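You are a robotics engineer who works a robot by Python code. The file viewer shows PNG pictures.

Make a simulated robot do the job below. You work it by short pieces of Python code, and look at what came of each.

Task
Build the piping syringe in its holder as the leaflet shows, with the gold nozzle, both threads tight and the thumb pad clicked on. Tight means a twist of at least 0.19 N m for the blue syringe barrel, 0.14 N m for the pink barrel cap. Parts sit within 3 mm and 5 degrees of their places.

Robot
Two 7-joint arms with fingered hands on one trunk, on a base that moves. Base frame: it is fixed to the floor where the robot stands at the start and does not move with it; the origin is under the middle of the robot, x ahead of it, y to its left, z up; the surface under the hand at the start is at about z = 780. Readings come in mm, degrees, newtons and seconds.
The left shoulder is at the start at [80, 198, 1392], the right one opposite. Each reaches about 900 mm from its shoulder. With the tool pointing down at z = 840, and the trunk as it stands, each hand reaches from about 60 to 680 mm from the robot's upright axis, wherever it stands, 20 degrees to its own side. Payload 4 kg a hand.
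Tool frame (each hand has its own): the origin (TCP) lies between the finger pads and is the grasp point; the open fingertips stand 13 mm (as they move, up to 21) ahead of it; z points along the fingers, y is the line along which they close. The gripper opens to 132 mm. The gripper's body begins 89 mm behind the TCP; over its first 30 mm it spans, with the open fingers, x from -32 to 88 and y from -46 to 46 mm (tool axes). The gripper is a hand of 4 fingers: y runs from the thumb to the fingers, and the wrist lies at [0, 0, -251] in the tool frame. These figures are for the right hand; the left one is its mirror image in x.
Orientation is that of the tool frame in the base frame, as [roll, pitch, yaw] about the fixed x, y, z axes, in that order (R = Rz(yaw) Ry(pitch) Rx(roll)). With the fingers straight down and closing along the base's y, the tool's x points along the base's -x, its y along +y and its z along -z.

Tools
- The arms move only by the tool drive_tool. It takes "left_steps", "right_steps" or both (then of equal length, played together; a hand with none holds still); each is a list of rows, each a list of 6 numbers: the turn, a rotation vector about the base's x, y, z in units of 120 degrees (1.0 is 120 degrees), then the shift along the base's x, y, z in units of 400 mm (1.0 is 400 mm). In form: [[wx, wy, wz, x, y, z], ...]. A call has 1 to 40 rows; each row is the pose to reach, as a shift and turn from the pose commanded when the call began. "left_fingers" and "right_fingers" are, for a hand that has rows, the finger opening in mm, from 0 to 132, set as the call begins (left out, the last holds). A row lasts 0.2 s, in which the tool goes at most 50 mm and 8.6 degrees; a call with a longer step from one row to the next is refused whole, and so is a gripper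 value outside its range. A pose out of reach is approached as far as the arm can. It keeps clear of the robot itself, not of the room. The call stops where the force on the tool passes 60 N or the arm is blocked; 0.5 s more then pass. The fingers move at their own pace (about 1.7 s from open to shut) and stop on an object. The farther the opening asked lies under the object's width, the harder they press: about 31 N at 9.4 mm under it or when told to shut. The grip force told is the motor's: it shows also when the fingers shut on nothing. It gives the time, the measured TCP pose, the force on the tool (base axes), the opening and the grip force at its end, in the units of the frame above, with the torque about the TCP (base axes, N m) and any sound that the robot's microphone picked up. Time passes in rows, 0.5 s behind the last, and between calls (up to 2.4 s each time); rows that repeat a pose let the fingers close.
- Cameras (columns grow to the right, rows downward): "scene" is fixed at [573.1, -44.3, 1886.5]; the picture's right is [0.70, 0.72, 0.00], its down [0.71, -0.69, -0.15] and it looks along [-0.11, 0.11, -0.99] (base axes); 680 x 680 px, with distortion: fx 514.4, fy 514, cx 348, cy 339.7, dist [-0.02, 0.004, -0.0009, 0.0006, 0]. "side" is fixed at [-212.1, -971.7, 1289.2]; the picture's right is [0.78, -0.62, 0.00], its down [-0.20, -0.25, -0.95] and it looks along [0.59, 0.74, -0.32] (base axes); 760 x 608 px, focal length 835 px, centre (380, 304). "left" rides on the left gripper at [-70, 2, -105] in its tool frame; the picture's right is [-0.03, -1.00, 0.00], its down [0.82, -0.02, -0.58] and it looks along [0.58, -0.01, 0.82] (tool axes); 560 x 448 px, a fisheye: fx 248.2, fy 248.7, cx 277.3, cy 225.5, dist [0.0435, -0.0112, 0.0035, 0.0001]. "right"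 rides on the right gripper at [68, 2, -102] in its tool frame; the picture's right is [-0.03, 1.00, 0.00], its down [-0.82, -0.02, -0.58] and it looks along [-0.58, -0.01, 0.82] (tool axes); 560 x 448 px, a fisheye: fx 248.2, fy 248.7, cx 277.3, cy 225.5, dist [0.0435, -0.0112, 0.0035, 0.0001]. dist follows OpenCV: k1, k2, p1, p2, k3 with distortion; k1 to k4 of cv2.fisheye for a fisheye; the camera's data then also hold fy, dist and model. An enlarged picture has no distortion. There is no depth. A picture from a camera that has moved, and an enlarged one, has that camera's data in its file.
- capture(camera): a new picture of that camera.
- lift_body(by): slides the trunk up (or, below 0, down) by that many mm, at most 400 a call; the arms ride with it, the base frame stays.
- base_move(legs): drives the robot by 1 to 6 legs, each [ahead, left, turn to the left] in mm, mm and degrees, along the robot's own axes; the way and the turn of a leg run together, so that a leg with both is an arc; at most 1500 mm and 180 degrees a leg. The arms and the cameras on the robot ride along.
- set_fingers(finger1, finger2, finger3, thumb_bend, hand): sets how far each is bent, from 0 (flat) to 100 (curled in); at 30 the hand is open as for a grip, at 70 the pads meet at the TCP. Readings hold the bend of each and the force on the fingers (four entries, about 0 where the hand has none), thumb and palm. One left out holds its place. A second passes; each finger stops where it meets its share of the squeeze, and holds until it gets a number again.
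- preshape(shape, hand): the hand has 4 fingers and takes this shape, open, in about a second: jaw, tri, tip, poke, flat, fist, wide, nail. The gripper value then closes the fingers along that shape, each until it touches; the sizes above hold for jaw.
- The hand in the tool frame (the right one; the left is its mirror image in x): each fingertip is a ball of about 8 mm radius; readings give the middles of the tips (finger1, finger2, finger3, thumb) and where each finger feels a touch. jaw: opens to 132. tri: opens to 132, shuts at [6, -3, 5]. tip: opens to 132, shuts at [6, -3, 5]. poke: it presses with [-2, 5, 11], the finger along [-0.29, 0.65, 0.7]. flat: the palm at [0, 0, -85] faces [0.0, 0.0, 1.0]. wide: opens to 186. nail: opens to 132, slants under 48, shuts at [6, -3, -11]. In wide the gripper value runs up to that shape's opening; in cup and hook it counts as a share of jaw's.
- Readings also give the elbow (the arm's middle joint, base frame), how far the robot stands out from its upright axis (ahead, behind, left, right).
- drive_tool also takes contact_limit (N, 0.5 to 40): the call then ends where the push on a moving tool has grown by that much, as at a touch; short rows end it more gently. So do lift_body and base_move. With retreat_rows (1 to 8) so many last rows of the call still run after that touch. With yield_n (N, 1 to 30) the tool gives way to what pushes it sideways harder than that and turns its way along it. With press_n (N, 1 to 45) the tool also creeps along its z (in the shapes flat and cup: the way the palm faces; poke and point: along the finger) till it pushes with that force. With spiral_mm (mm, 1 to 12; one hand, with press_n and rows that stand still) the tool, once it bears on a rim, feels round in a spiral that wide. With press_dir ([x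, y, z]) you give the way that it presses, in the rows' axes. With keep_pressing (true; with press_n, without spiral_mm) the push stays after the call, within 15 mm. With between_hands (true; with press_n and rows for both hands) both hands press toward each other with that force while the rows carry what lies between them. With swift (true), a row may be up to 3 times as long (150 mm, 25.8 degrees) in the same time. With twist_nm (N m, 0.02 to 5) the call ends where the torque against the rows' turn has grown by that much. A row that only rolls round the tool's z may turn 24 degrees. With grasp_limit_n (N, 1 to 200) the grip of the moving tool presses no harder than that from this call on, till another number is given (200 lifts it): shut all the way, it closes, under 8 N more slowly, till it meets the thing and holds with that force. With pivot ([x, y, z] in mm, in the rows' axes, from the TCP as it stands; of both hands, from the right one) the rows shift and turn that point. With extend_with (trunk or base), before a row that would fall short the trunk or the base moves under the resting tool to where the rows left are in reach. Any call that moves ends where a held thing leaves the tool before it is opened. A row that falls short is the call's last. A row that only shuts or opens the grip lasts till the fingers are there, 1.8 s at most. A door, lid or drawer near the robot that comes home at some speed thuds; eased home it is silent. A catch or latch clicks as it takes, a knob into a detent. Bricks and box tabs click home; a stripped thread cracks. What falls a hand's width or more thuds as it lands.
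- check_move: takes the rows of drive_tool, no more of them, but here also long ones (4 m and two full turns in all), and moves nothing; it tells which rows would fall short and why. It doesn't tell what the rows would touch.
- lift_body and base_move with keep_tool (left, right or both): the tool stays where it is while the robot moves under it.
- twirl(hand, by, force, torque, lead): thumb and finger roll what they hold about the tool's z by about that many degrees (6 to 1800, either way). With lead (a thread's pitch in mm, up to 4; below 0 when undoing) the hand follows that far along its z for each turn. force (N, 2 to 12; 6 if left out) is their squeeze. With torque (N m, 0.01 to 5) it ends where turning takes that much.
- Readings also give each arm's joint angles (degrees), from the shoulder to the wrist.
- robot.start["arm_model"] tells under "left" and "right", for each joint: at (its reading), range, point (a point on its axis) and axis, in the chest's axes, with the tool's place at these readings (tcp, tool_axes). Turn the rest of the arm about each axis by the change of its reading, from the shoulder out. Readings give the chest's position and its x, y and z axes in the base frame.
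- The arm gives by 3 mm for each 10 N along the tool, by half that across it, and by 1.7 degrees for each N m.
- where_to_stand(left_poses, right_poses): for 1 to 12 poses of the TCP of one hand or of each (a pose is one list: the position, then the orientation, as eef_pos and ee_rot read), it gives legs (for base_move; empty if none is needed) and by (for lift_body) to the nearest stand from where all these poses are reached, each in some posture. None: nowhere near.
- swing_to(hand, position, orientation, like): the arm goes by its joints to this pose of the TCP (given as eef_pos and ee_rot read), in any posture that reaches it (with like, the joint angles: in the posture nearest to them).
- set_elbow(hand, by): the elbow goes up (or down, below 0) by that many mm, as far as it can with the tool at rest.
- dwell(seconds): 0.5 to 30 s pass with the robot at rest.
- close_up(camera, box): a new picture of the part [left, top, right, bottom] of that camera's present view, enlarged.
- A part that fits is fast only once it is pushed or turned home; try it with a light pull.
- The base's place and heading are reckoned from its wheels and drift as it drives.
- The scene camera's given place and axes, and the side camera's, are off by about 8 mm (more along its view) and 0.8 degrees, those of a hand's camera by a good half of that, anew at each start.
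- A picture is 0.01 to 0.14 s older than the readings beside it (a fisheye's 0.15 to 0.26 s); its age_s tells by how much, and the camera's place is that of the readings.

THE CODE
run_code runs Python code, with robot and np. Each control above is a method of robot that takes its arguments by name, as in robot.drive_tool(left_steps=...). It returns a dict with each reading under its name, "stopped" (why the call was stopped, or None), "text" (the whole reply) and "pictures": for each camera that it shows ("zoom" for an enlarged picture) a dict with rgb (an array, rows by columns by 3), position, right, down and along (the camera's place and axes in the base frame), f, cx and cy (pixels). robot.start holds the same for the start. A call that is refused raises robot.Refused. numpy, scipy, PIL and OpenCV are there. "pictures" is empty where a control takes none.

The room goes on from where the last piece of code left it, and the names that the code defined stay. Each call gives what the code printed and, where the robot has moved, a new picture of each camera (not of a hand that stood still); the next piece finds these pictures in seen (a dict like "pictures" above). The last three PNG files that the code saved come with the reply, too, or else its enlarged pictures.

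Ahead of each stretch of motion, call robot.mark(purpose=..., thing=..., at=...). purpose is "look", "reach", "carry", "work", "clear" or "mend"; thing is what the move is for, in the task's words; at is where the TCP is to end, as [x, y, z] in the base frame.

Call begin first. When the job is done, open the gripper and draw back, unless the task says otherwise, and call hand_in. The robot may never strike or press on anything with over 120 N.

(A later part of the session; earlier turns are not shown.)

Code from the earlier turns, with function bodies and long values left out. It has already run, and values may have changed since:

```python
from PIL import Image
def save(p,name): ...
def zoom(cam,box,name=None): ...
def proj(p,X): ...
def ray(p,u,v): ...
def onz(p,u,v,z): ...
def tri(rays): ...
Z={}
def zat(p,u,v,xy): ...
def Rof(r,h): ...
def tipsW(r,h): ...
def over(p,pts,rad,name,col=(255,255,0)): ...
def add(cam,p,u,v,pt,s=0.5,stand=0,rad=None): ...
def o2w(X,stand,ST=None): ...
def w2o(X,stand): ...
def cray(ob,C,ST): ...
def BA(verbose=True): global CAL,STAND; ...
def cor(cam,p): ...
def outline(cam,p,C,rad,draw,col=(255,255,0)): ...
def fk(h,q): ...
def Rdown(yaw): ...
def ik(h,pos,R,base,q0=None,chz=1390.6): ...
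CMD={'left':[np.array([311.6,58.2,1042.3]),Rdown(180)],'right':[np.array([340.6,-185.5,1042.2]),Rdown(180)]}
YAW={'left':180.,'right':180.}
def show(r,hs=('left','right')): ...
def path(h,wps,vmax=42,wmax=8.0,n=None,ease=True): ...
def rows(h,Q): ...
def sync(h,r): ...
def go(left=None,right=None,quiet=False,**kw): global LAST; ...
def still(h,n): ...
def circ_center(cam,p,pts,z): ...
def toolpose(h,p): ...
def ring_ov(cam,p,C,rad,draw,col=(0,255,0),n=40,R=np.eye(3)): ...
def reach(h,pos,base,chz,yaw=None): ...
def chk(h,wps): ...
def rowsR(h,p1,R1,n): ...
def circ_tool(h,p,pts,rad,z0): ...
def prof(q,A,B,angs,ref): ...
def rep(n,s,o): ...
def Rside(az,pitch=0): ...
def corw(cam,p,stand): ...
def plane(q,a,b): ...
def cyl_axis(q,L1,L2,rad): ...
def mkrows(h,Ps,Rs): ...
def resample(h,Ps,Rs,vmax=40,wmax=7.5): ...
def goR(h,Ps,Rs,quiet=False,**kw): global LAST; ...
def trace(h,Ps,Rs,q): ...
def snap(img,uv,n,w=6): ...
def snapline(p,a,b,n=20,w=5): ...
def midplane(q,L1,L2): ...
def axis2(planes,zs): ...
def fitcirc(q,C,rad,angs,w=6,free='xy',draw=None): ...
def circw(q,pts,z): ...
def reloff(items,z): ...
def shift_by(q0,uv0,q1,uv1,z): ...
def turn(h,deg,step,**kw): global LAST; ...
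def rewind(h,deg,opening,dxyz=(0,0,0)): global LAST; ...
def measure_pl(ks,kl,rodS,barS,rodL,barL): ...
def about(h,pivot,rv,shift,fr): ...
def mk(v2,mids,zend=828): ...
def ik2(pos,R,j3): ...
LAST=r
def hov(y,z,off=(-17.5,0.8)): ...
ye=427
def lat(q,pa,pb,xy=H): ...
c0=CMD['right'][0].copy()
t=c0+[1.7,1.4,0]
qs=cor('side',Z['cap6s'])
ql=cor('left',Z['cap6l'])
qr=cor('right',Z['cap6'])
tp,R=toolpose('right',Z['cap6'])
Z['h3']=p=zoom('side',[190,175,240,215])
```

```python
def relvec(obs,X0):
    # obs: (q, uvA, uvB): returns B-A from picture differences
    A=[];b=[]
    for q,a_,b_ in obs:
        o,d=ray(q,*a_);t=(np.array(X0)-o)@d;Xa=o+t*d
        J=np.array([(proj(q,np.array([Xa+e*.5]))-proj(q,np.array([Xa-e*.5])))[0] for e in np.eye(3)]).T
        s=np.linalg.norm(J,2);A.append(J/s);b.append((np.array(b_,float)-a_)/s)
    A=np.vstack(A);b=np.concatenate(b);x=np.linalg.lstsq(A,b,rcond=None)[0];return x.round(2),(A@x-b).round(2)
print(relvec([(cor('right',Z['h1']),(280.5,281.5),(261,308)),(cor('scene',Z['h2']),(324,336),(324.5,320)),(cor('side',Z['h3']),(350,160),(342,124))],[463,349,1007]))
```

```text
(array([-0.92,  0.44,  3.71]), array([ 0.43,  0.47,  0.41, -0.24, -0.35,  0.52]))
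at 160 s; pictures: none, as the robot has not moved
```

```python
t=CMD['right'][0]+[-1.1,0,0]
zs=[1009.5,1008,1006,1004,1001,997,993,989,986,984,982,980.5,979,977.5,976,974.5]
r=go(right=[[t[0],t[1],z,ye] for z in zs],contact_limit=2.5)
Z['cap7s']=zoom('side',[175,172,255,236],'s.png')
Z['cap7l']=p=zoom('left',[312,285,384,357]);Image.fromarray(np.clip(p['rgb']*1.7,0,255).astype(np.uint8)).save('l.png')
Z['cap7']=p=zoom('right',[222,160,342,290]);Image.fromarray(np.clip(p['rgb']*1.9,0,255).astype(np.uint8)).save('cap5.png')
```

```text
t 163.7 stopped stopped in row 14 (right hand): the force on the tool changed by as much as was asked; the commanded pose now lies on the row's line, as far along as the tool got
right [468.5, 367.3, 980.8] [-179.9, 0.1, 67.0] F [0.7, 0.2, 0.7] M [-0.01, -0.01, -0.02] w 87.1 g 3.9
  tips [[18.9, 51.3, 4.8], [-18.4, 33.9, 5.8], [-17.6, -34.4, 5.4], [18.3, -50.7, 5.7]] ff [0.1, 4.3, 3.7, 0.0, 0.0, 0.1] q [-45.5, 19.6, 53.7, 25.5, 137.8, 122.2, -153.5]
  >> right_touch: [-, [-19.0, 29.4, 6.8], [-18.3, -28.1, 7.7], -]
  >> right joints allow a turn about the tool's z of: [340.0, -20.0]
  >> stops so far: 2
  >> stopped in row 14 (right hand): the force on the tool changed by as much as was asked; the commanded pose now lies on the row's line, as far along as the tool got
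at 164 s; pictures: scene, right, side, s.png, l.png, cap5.png
```

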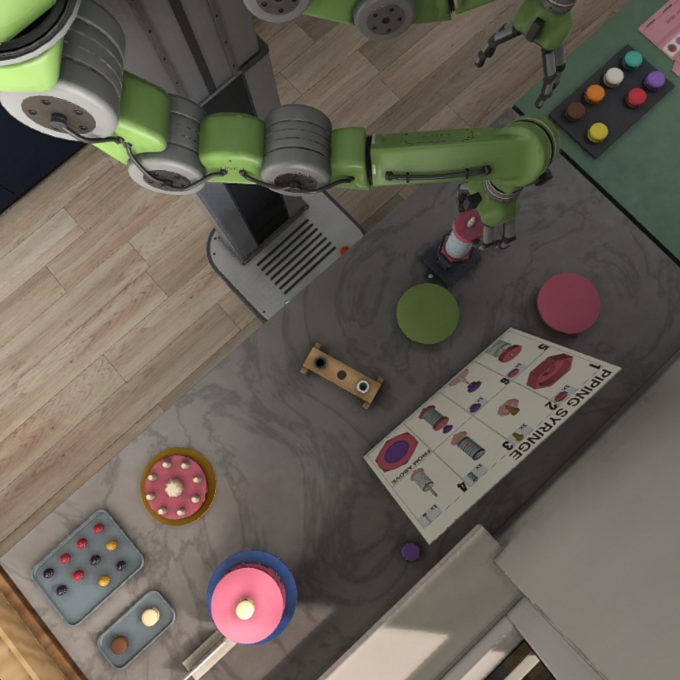

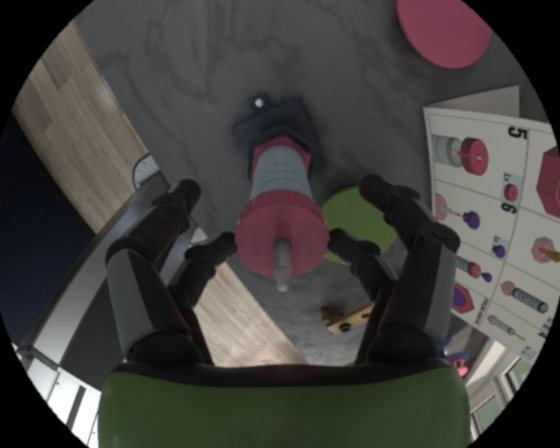

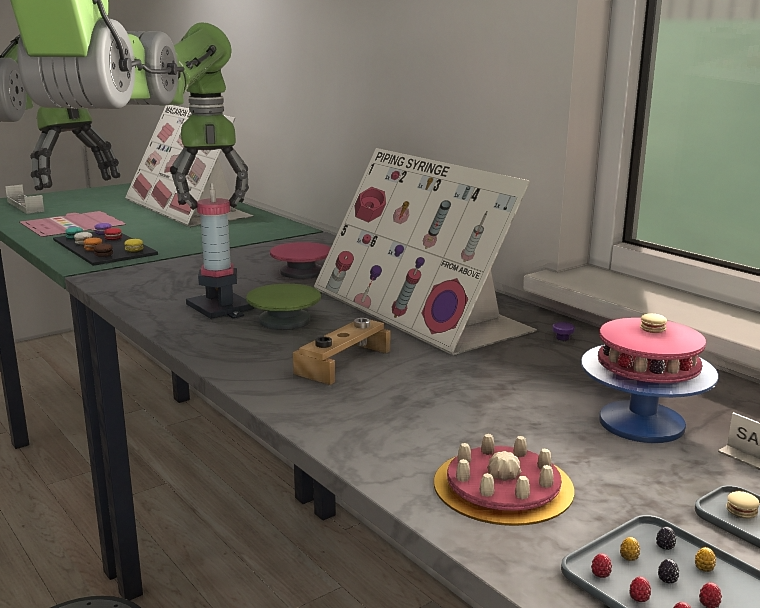

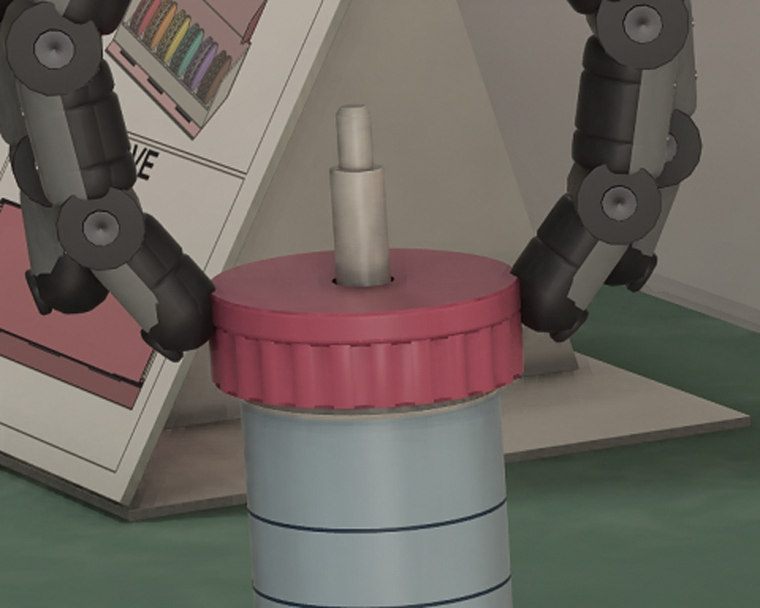

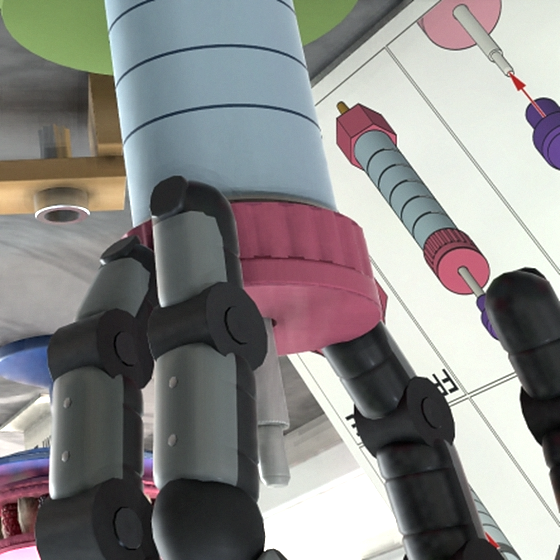

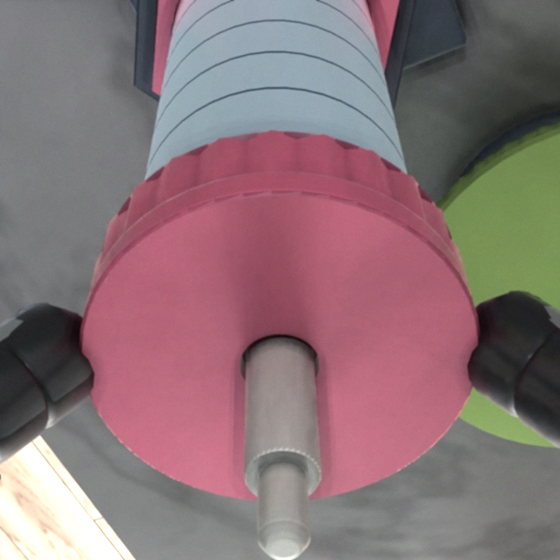

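```python
CMD['right'][0][2]=980.5
def pturn(deg,step,off,**kw):
    global LAST
    h='right';R=Rdown(YAW[h]);pv=R@np.array([off[0],off[1],0.]);n=int(np.ceil(deg/step));y0=YAW[h]
    a=np.arange(1,n+1)/n*deg
    steps=[[0.,0.,float(-x/120),0.,0.,0.] for x in a]
    r=robot.drive_tool(right_steps=steps,pivot=[float(v) for v in pv],**kw);LAST=r
    y=r['right_ee_rot'][2];k=(y0-y)%360
    if k>deg+10:k=0
    YAW[h]=y0-(k if r['stopped'] else deg);ctr=CMD[h][0]+pv
    CMD[h]=[np.r_[(ctr-Rdown(YAW[h])@[off[0],off[1],0])[:2],r['right_eef_pos'][2]],Rdown(YAW[h])]
    show(r,[h]);print('turned',round(k,1),'centre',(np.array(r['right_eef_pos'])+Rof(r,h)@[off[0],off[1],0]).round(1));return r
def capz(name='s.png'):
    p=zoom('side',[175,172,255,236],name);return p
robot.mark(purpose='work',thing='pink barrel cap',at=[463,349,975])
r=pturn(120,8,(-18.2,0.3),press_n=2.5,twist_nm=0.15)
Z['cap8s']=capz()
```

```text
t 167.1 stopped None
right [472.1, 335.8, 979.0] [-179.9, 0.1, -53.1] F [1.1, -0.3, 2.3] M [0.05, 0.0, -0.03] w 87.1 g 4.5
  tips [[18.9, 51.3, 4.8], [-18.4, 33.9, 5.8], [-17.6, -34.4, 5.4], [18.3, -50.7, 5.7]] ff [0.0, 3.9, 5.2, 0.0, 0.0, 0.1] q [-42.7, 17.0, 42.7, 46.6, 130.0, 134.7, -44.1]
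  >> right_touch: [-, [-19.2, 27.9, 7.2], [-18.0, -28.8, 7.4], -]
  >> right joints allow a turn about the tool's z of: [230.0, -140.0]
  >> stops so far: 2
turned 120.1 centre [460.9 350.2 979. ]
at 167 s; pictures: scene, right, side, s.png
```

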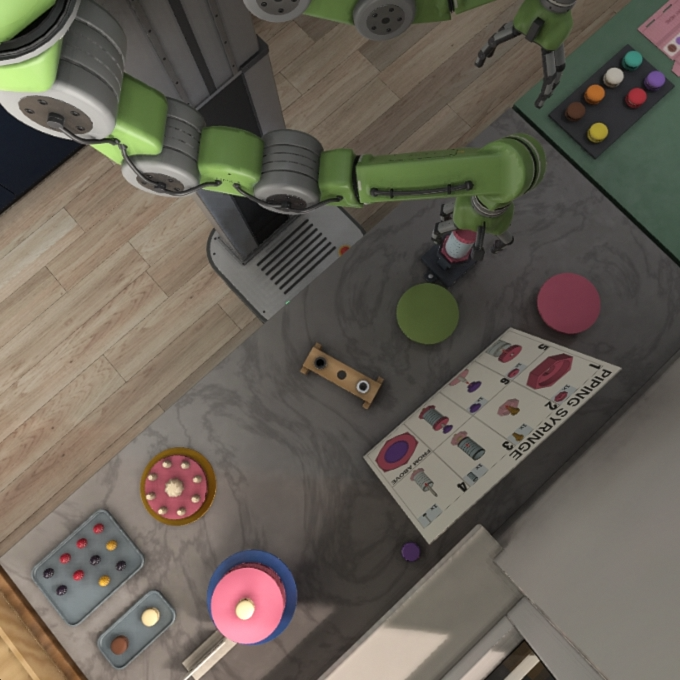

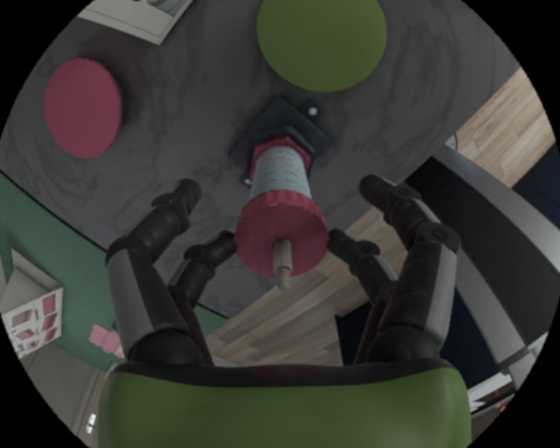

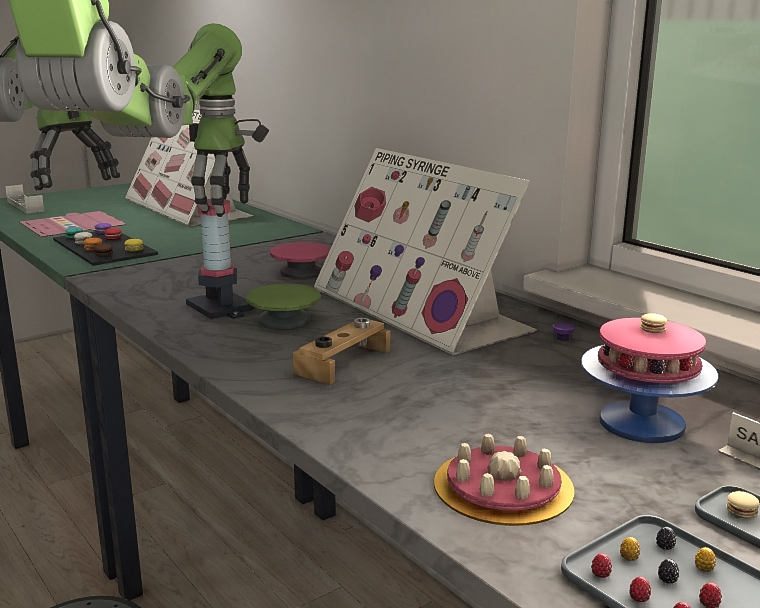

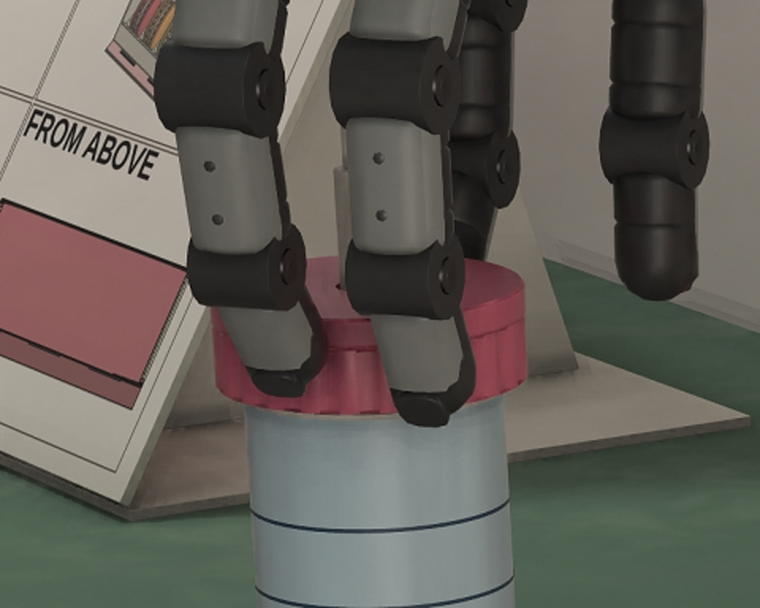

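```python
r=pturn(208,8.2,(-18.2,0.3),press_n=2.5,twist_nm=0.13)
Z['cap9s']=capz()
```

```text
t 172.8 stopped None
right [459.1, 367.6, 978.1] [179.9, 0.0, 98.8] F [0.9, 0.5, 1.8] M [-0.03, 0.02, 0.07] w 87.1 g 3.9
  tips [[18.9, 51.3, 4.8], [-18.4, 33.9, 5.8], [-17.6, -34.4, 5.4], [18.3, -50.7, 5.7]] ff [0.0, 4.8, 3.9, 0.1, 0.1, 0.1] q [-46.4, 33.5, 7.9, 69.9, 122.5, 144.6, 160.3]
  >> right_touch: [-, [-18.7, 28.5, 7.0], [-18.2, -28.3, 6.7], -]
  >> right joints allow a turn about the tool's z of: [10.0, -350.0]
  >> stops so far: 2
turned 208.2 centre [462.2 349.7 978.1]
at 173 s; pictures: scene, right, side, s.png
```

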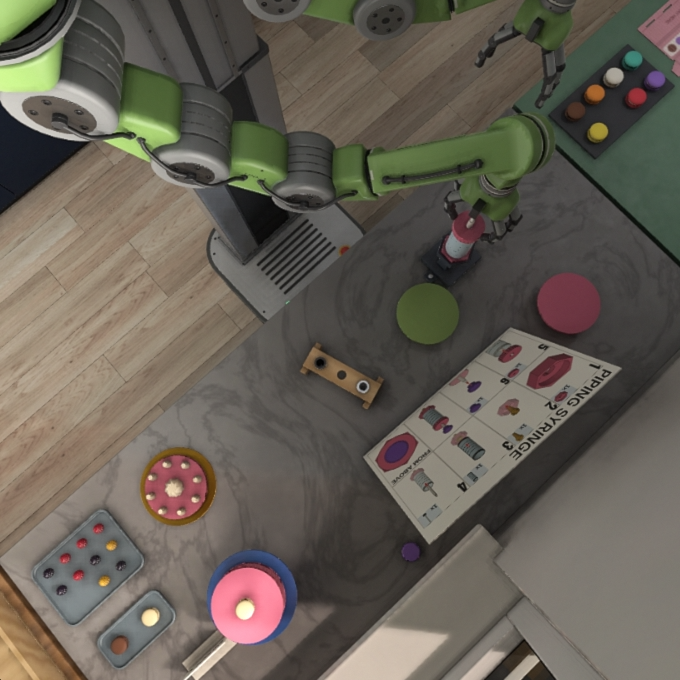

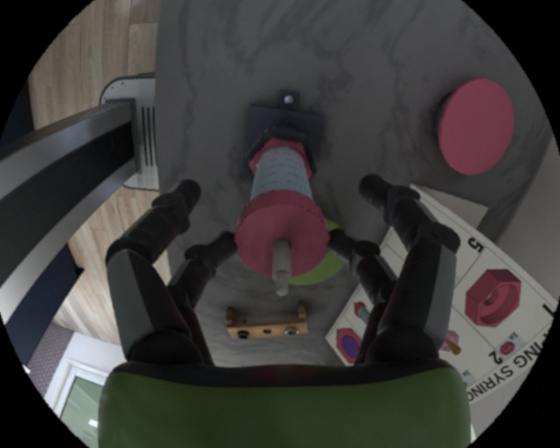

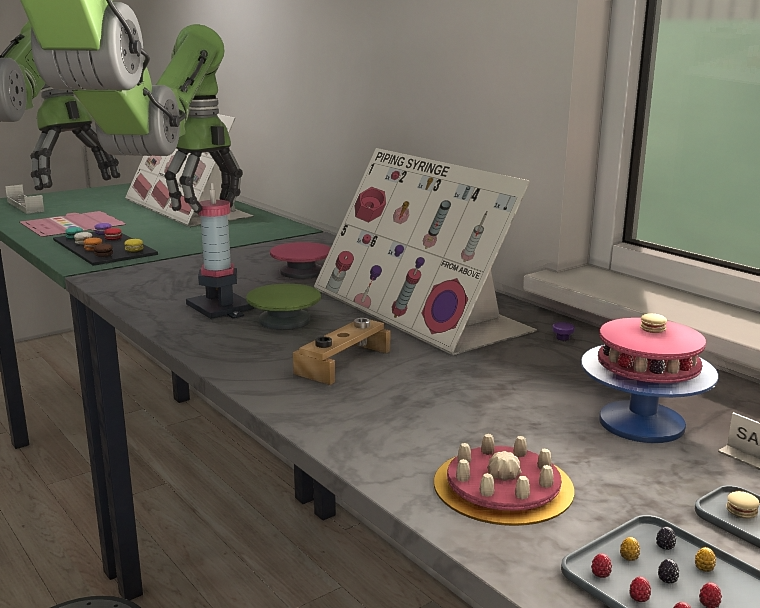

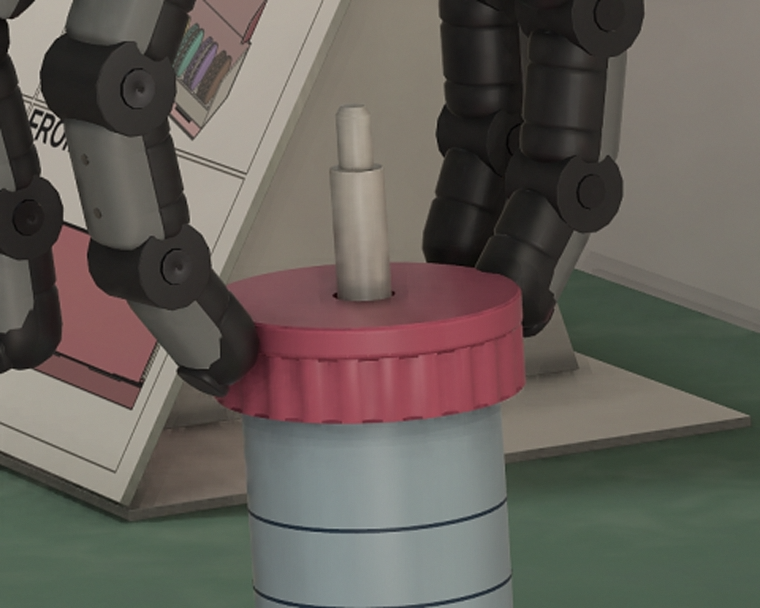

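```python
h='right';R=Rdown(YAW[h]);d=R@np.array([-18.2,0.3,0.])+[0,0,-2.5]
degs=np.r_[0,3,10,np.linspace(32,314,14),325];fr=np.r_[0,.5,np.ones(len(degs)-2)]
steps=[[0.,0.,float(a/120)]+[float(v) for v in d*f/400] for a,f in zip(degs,fr)]
c=robot.check_move(right_steps=steps);print(c['text'][:300]);print(LAST['right_elbow'] if 'right_elbow' in LAST else [k for k in LAST if 'elb' in k])
if c['text'].startswith('every row'):
    r=robot.drive_tool(right_steps=steps,right_fingers=76);LAST=r
    CMD[h]=[CMD[h][0]+d,Rdown(YAW[h]+325)];YAW[h]+=325;show(r,[h])
    p=Z['cap10']=zoom('right',[212,130,352,280]);Image.fromarray(np.clip(p['rgb']*1.7,0,255).astype(np.uint8)).save('a.png')
    q=cor('right',p);tp,R=toolpose('right',p)
    C,rad,res=fitcirc(q,tp+R@[0,1.2,0.5],28.5,np.arange(0,360,6),w=12,free='xyr',draw='f.png');print('cap',C,rad,res,(C-tp)@R)
```

```text
every row is in reach
right fingertips at the last pose, as now bent (base frame): [[515.0, 344.0, 970.0], [484.0, 319.0, 969.0], [423.0, 349.0, 969.0], [424.0, 390.0, 969.0]]
[251.5, 153.4, 1152.2]
t 177.2 stopped None
right [462.7, 350.8, 974.9] [-179.6, -0.2, 64.1] F [0.3, -0.7, -0.5] M [-0.02, 0.03, 0.01] w 76.5 g 0.1
  tips [[18.4, 46.0, 4.7], [-18.1, 45.7, 4.6], [-17.7, -45.6, 5.8], [19.3, -46.6, 6.3]] ff [0.0, 0.0, 0.0, 0.0, 0.0, 0.0] q [-44.6, 14.5, 53.0, 34.1, 135.5, 126.6, -154.1]
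  >> right joints allow a turn about the tool's z of: [340.0, -20.0]
  >> stops so far: 2
cap [462.82239575 347.17176129 975.75927298] 28.88 0.58 [-0.72364697  2.1250581   0.4916697 ]
at 177 s; pictures: scene, right, side, a.png, f.png
```

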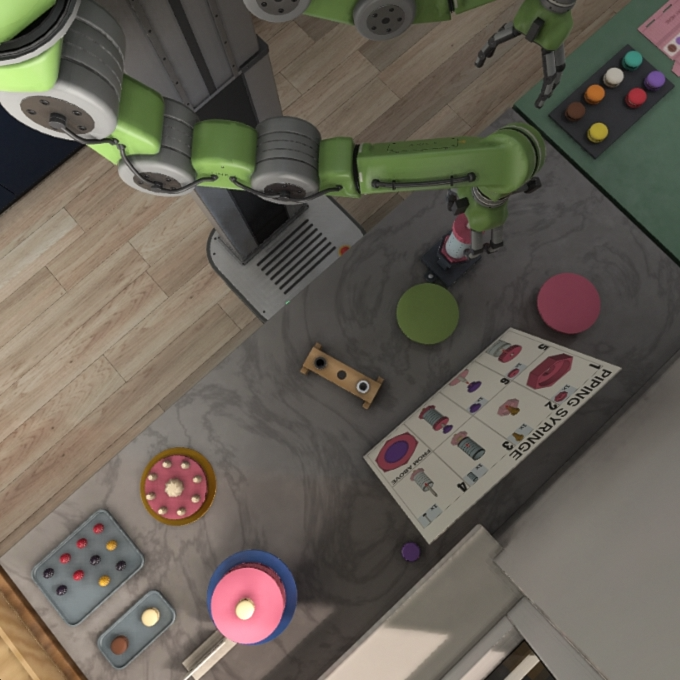

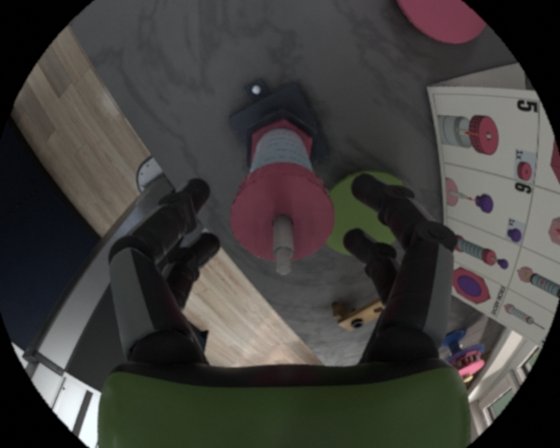

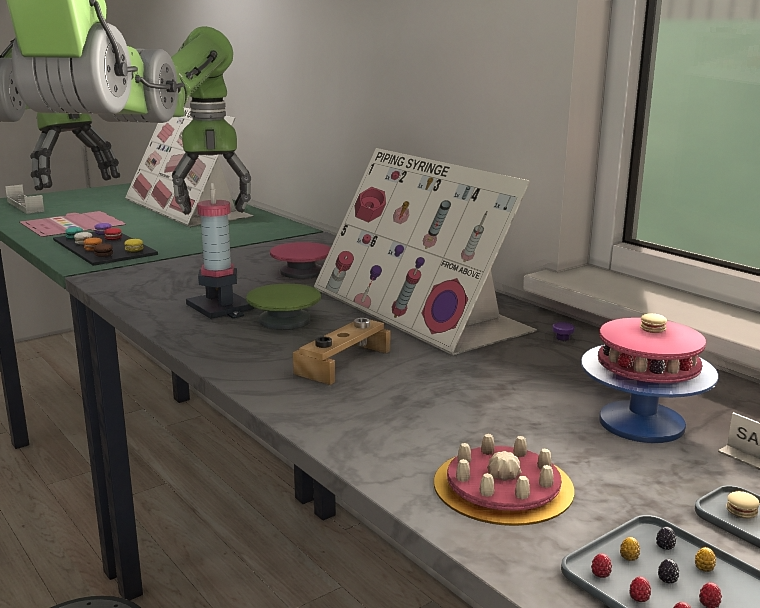

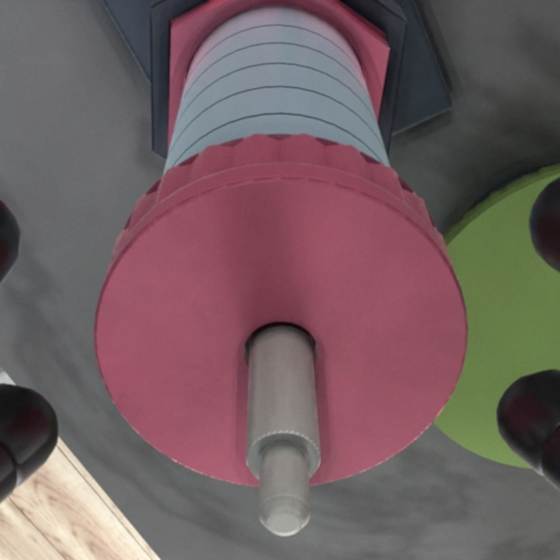

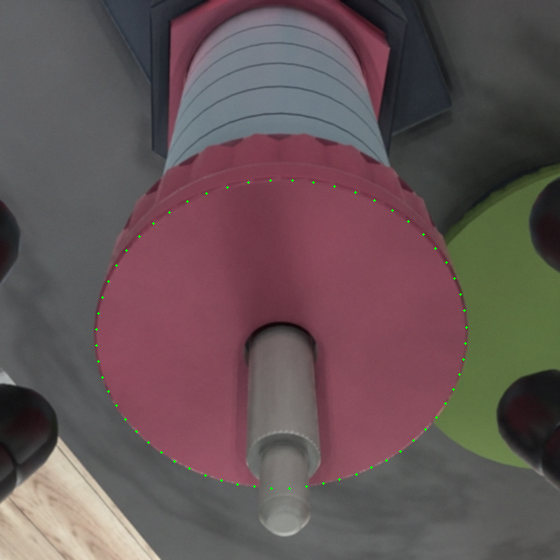

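```python
t=CMD[h][0]+Rdown(YAW[h])@[-0.3,1.0,-0.0];t[2]-=0.5
r=go(right=[np.r_[t,YAW[h]]],right_fingers=39,grasp_limit_n=8)
print(r['right_touch'] if 'right_touch' in r else '')
ff=r['right_finger forces'][:4]
if min(ff)>0.8 and np.hypot(*r['right_force'][:2])<5:
    r=turn('right',322,9.5,press_n=3,twist_nm=0.12)
    Z['cap11s']=capz()
```

```text
t 177.9 stopped None
right [461.6, 349.6, 973.9] [-179.6, -0.1, 64.1] F [-0.2, 0.6, 0.1] M [-0.01, -0.01, 0.0] w 46.4 g 7.0
  tips [[18.4, 32.4, 6.0], [-18.8, 30.7, 5.4], [-17.4, -31.7, 5.5], [18.4, -32.1, 6.4]] ff [0.2, 0.0, 0.0, 0.1, 0.5, 0.0] q [-44.5, 14.6, 52.8, 34.0, 135.6, 126.5, -154.2]
  >> right_touch: [-, -, -, [14.5, -25.4, 6.4]]
  >> right joints allow a turn about the tool's z of: [340.0, -20.0]
  >> stops so far: 2
[None, None, None, [14.5, -25.4, 6.4]]
at 178 s; pictures: scene, right, side
```

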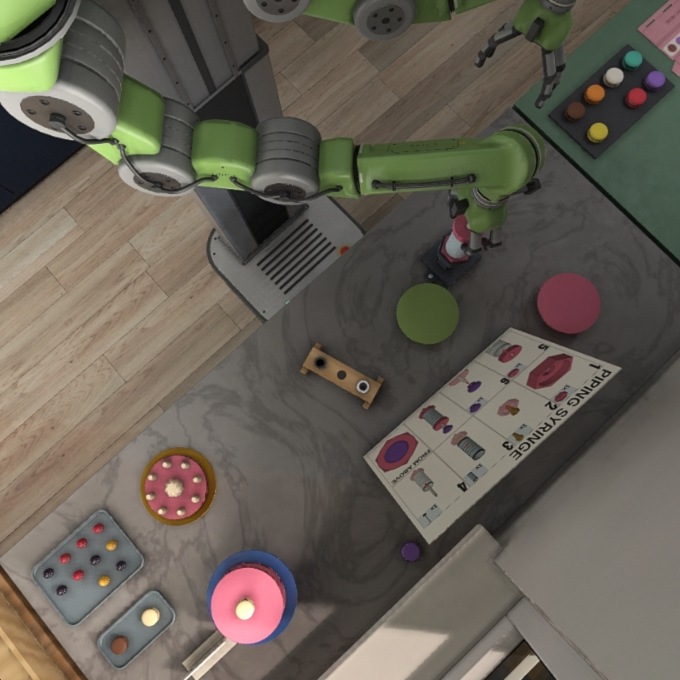

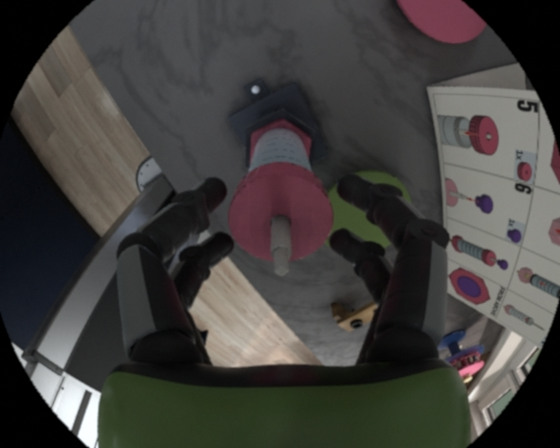

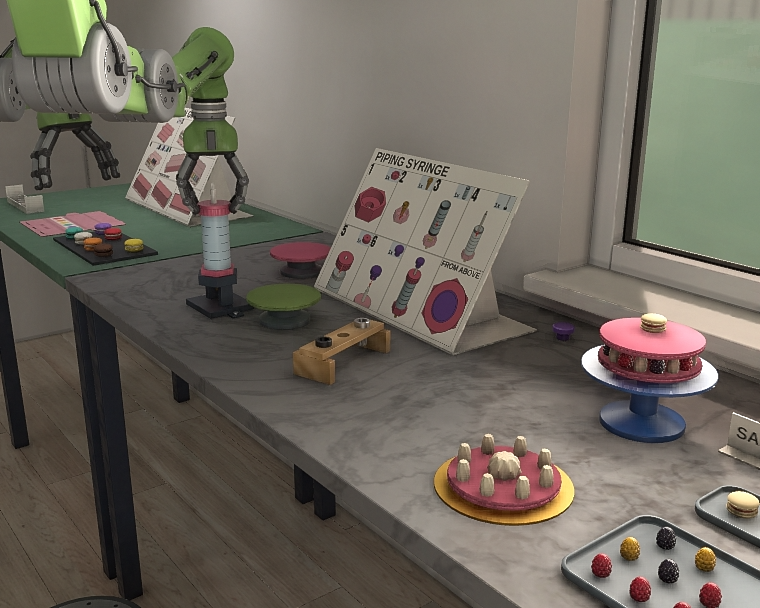

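```python
r=robot.capture(camera='right')
if 'right_finger forces' not in r: r=robot.dwell(seconds=0.5)
show(r,['right']);ff=r['right_finger forces'];ff=[ff[0],ff[1],ff[2],ff[4]]
if min(ff)>0.6 and np.hypot(*r['right_force'][:2])<5:
    r=turn('right',322,9.5,press_n=3,twist_nm=0.12)
    Z['cap11s']=capz()
```

```text
t 178.4 stopped None
right [461.8, 349.8, 973.5] [-179.6, -0.1, 64.1] F [-0.3, -1.2, -0.2] M [0.0, 0.02, 0.03] w 44.6 g 8.2
  tips [[18.0, 29.9, 5.1], [-18.2, 28.0, 5.4], [-17.8, -28.0, 4.3], [19.3, -30.2, 5.6]] ff [6.0, 5.9, 5.1, 0.1, 6.4, 0.0] q [-44.5, 14.7, 52.7, 33.9, 135.6, 126.4, -154.1]
  >> left_mean force: [0.2, -0.32, 0.01]
  >> right_mean force: [-0.5, -0.33, 0.5]
  >> right_touch: [[16.2, 25.4, 4.4], [-15.5, 23.1, 4.9], [-15.6, -23.9, 4.0], [16.7, -25.1, 5.2]]
  >> stops so far: 2
t 185.9 stopped None
right [462.7, 350.1, 970.8] [-179.8, -0.1, 101.8] F [0.0, -0.1, 2.8] M [0.01, 0.06, 0.0] w 43.4 g 7.8
  tips [[18.0, 29.9, 5.1], [-17.8, 28.3, 4.4], [-17.8, -28.0, 4.3], [18.6, -30.2, 4.2]] ff [7.1, 6.6, 6.6, 0.1, 7.3, 0.0] q [-44.5, 30.9, 8.9, 71.6, 122.3, 145.2, 155.0]
  >> right_touch: [[16.1, 25.3, 4.7], [-15.7, 22.8, 4.0], [-14.5, -24.0, 4.2], [15.6, -25.1, 4.8]]
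  >> right joints allow a turn about the tool's z of: [10.0, -340.0]
  >> stops so far: 2
at 186 s; pictures: scene, right, side, s.png
```

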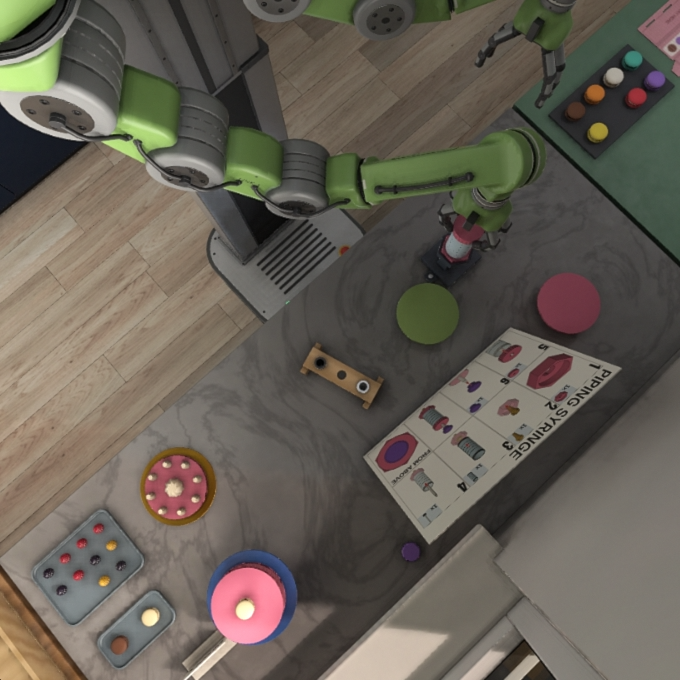

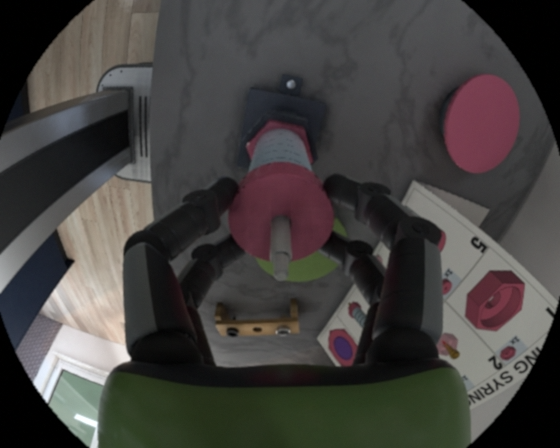

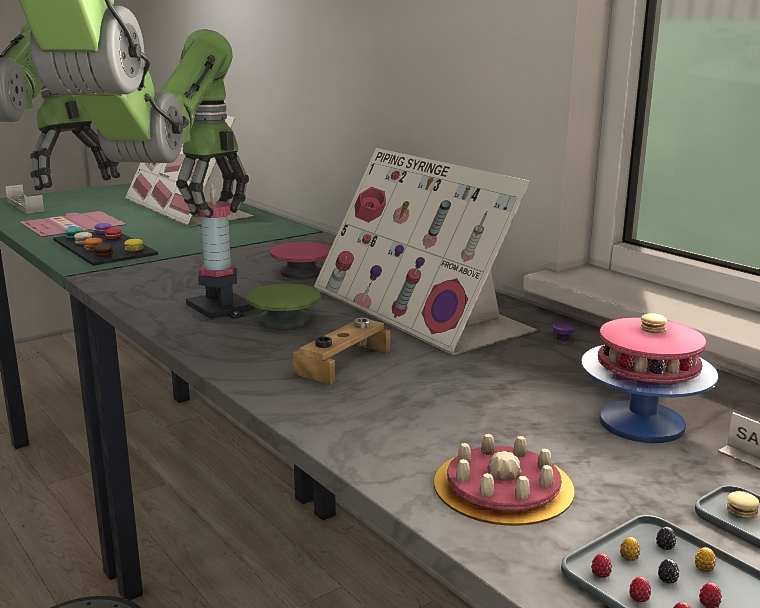

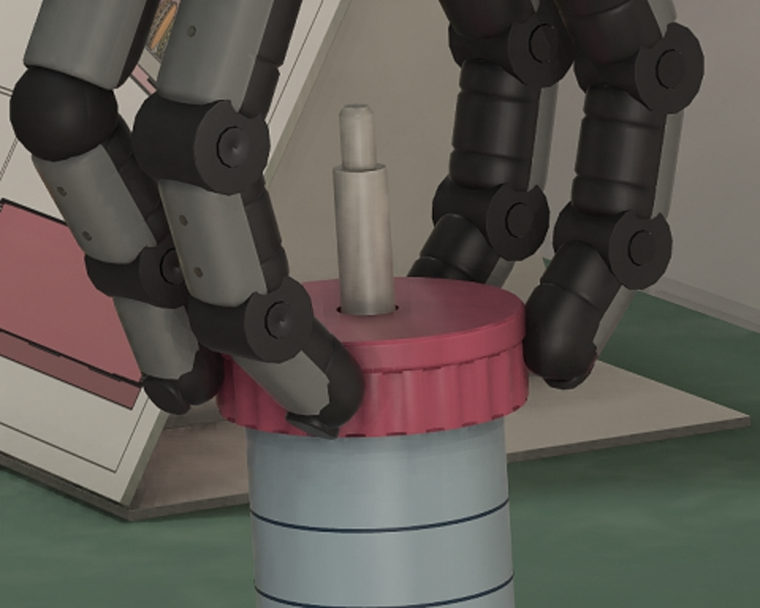

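```python
CMD[h][0][2]=970.5
r=rewind('right',285,62,(0,0,-0.5))
r=go(right=still('right',3),right_fingers=39,grasp_limit_n=5)
ff=r['right_finger forces'];ff=[ff[0],ff[1],ff[2],ff[4]];print(ff)
if min(ff)>0.6 and np.hypot(*r['right_force'][:2])<5:
    r=turn('right',150,3.8,press_n=2.5,twist_nm=0.08)
    Z['cap12s']=capz()
```

```text
t 190.2 stopped None
right [462.4, 348.7, 968.5] [-180.0, 0.0, 27.3] F [0.7, 0.3, -0.2] M [-0.01, 0.01, 0.0] w 62.0 g 0.0
  tips [[18.5, 38.6, 4.6], [-17.9, 38.8, 5.0], [-17.9, -39.0, 4.7], [17.7, -38.6, 5.2]] ff [0.1, 0.0, 0.1, 0.0, 0.0, 0.1] q [-44.6, 16.2, 46.1, 40.8, 133.5, 129.3, -119.1]
  >> right joints allow a turn about the tool's z of: [300.0, -60.0]
  >> stops so far: 2
t 191.4 stopped None
right [462.2, 348.7, 968.5] [179.9, 0.0, 27.0] F [0.4, -0.3, 0.1] M [-0.02, -0.05, 0.0] w 44.5 g 4.5
  tips [[18.2, 29.5, 4.4], [-18.6, 29.3, 4.7], [-17.5, -29.5, 4.4], [19.0, -30.1, 5.0]] ff [4.0, 3.1, 3.3, 0.1, 4.2, 0.0] q [-44.6, 16.1, 46.0, 40.9, 133.5, 129.3, -118.8]
  >> left_mean force: [-0.11, 0.14, 0.15]
  >> right_mean force: [-0.03, 0.2, -0.01]
  >> right_touch: [[16.1, 24.1, 5.2], [-13.5, 25.1, 5.0], [-15.5, -24.4, 5.4], [17.2, -24.6, 4.0]]
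  >> right joints allow a turn about the tool's z of: [300.0, -60.0]
  >> stops so far: 2
[4.0, 3.1, 3.3, 4.2]
t 195.0 stopped stopped in row 15 (right hand): the torque grew by the amount asked; the commanded pose is now the measured one
right [461.8, 349.2, 968.3] [179.8, 0.2, -25.7] F [-0.3, 0.5, 1.1] M [0.04, 0.02, 0.01] w 44.1 g 4.4
  tips [[18.6, 29.0, 4.8], [-18.6, 29.3, 4.7], [-17.5, -29.5, 4.4], [19.0, -30.1, 5.0]] ff [4.9, 3.4, 4.3, 0.0, 4.2, 0.0] q [-44.6, 18.8, 38.5, 47.7, 131.0, 133.2, -68.5]
  >> right_touch: [[16.5, 23.7, 4.7], [-13.4, 23.3, 4.8], [-15.7, -24.2, 5.5], [15.2, -25.1, 4.9]]
  >> right joints allow a turn about the tool's z of: [250.0, -110.0]
  >> stops so far: 2
  >> stopped in row 15 (right hand): the torque grew by the amount asked; the commanded pose is now the measured one
at 195 s; pictures: scene, right, side, s.png
```

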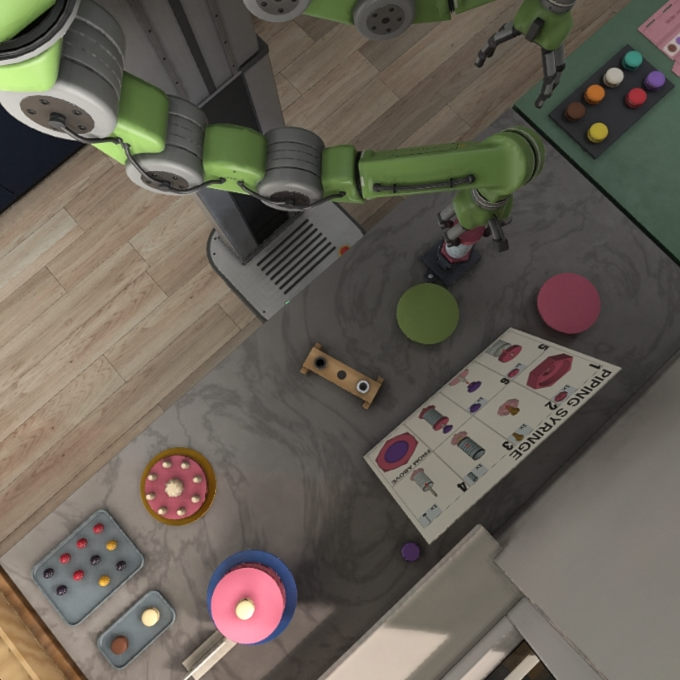

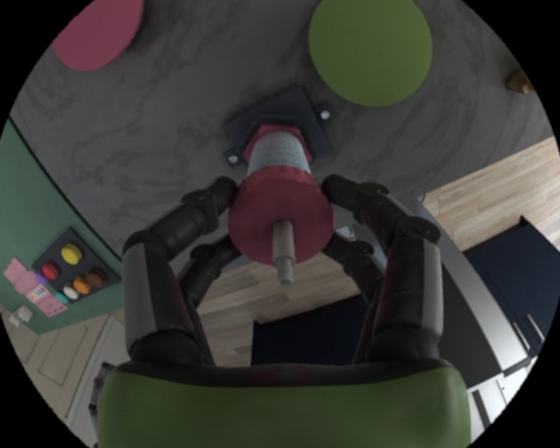

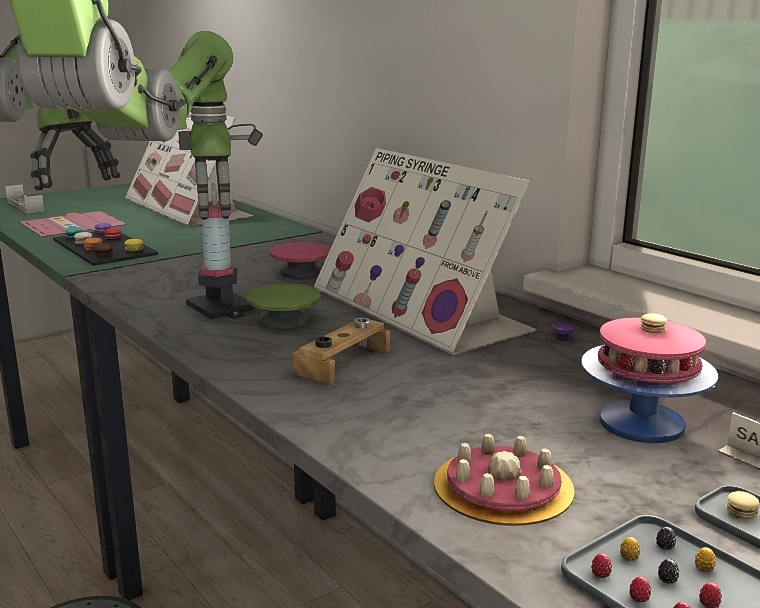

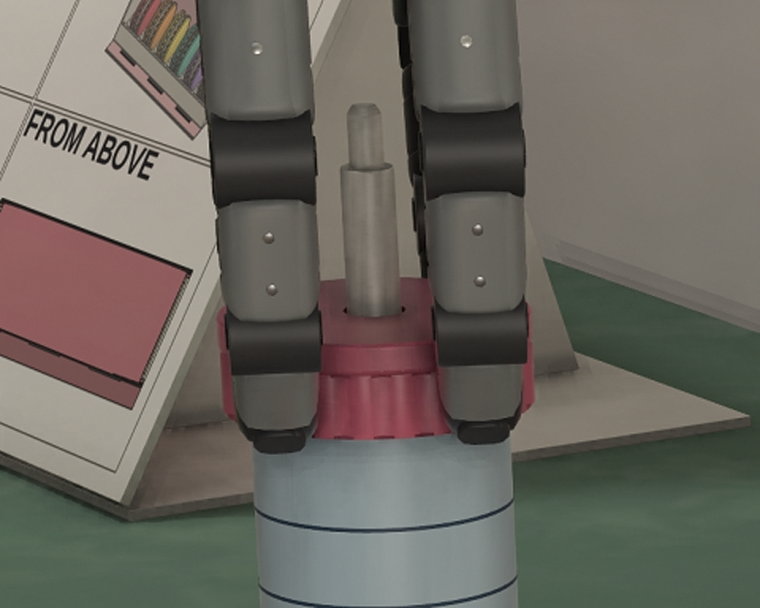

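```python
sync('right',LAST)
def nudge(deg,**kw):
    global LAST
    n=int(np.ceil(deg/0.8));a=list(np.arange(1,n+1)/n*deg)+[deg]
    r=robot.drive_tool(right_steps=[[0.,0.,float(-x/120),0.,0.,0.] for x in a],**kw);LAST=r
    YAW['right']-=deg;CMD['right'][1]=Rdown(YAW['right']);show(r,['right']);return r
r=nudge(4.0,grasp_limit_n=8)
print([k for k in r if 'mean' in k])
```

```text
t 196.3 stopped None
right [462.7, 349.4, 968.1] [179.8, 0.3, -29.5] F [-0.3, -0.5, 0.8] M [0.0, -0.03, 0.13] w 42.8 g 8.2
  tips [[18.6, 29.0, 4.8], [-18.3, 28.2, 4.8], [-17.5, -29.5, 4.4], [19.0, -30.1, 5.0]] ff [7.9, 5.5, 7.0, 0.1, 6.0, 0.1] q [-44.6, 19.2, 37.9, 48.0, 131.0, 133.4, -65.0]
  >> right_touch: [[15.9, 24.2, 6.1], [-15.0, 24.4, 5.2], [-16.0, -24.1, 5.1], [15.2, -25.3, 4.8]]
  >> right joints allow a turn about the tool's z of: [240.0, -120.0]
  >> stops so far: 2
[]
at 196 s; pictures: scene, right, side
```

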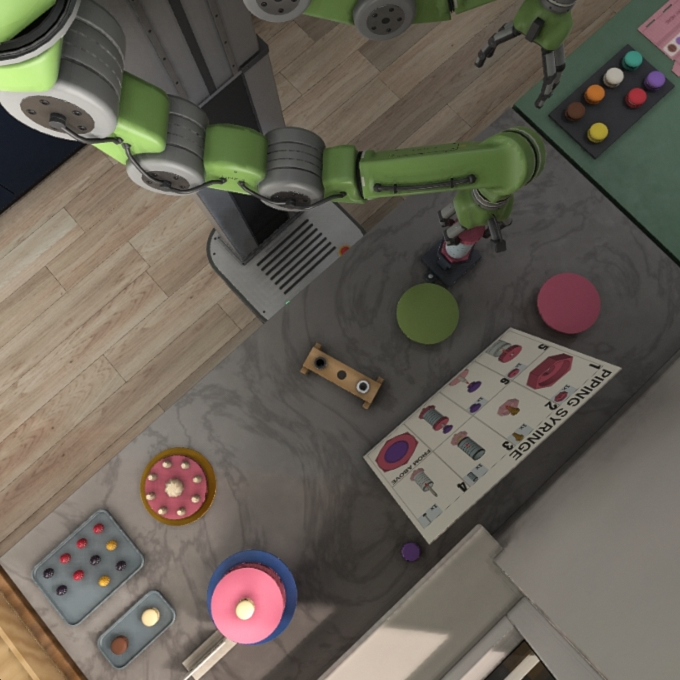

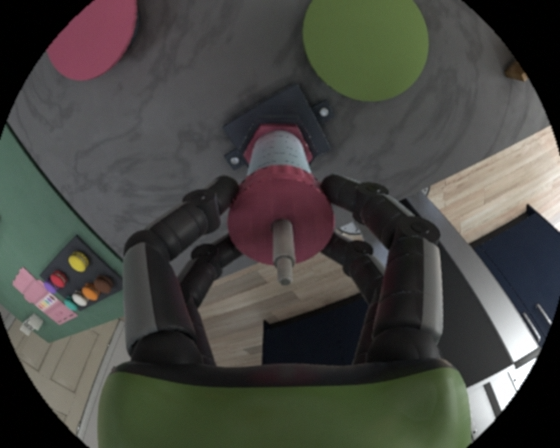

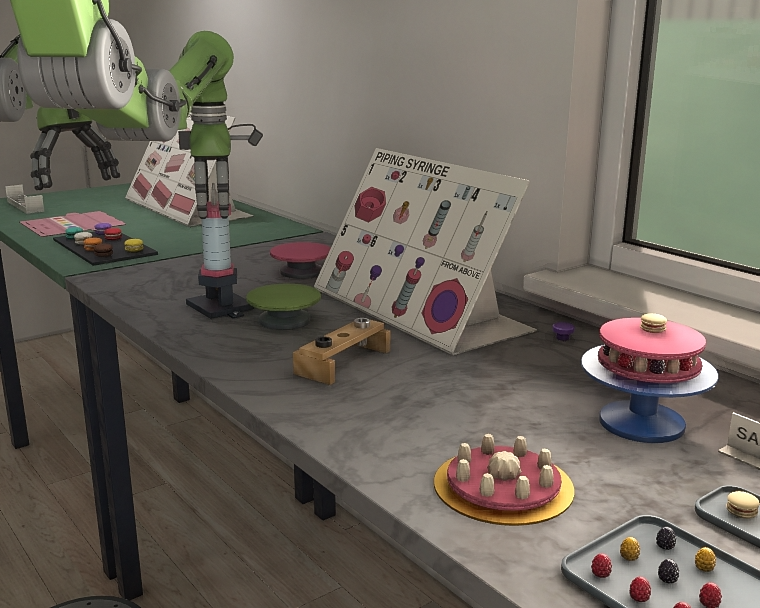

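```python
r=nudge(3.0)
```

```text
t 197.4 stopped None
right [462.5, 349.4, 968.0] [179.8, 0.3, -32.4] F [0.1, 1.0, 0.2] M [-0.01, 0.01, 0.19] w 42.7 g 7.7
  tips [[18.6, 29.0, 4.8], [-18.3, 28.2, 4.8], [-17.5, -29.5, 4.4], [19.0, -30.1, 5.0]] ff [7.7, 5.3, 7.1, 0.0, 6.1, 0.1] q [-44.6, 19.1, 37.6, 48.7, 130.9, 133.6, -62.1]
  >> right_touch: [[16.2, 23.5, 4.7], [-14.6, 24.2, 5.3], [-16.3, -24.3, 5.4], [15.4, -24.9, 5.0]]
  >> right joints allow a turn about the tool's z of: [240.0, -120.0]
  >> stops so far: 2
at 197 s; pictures: scene, side
```

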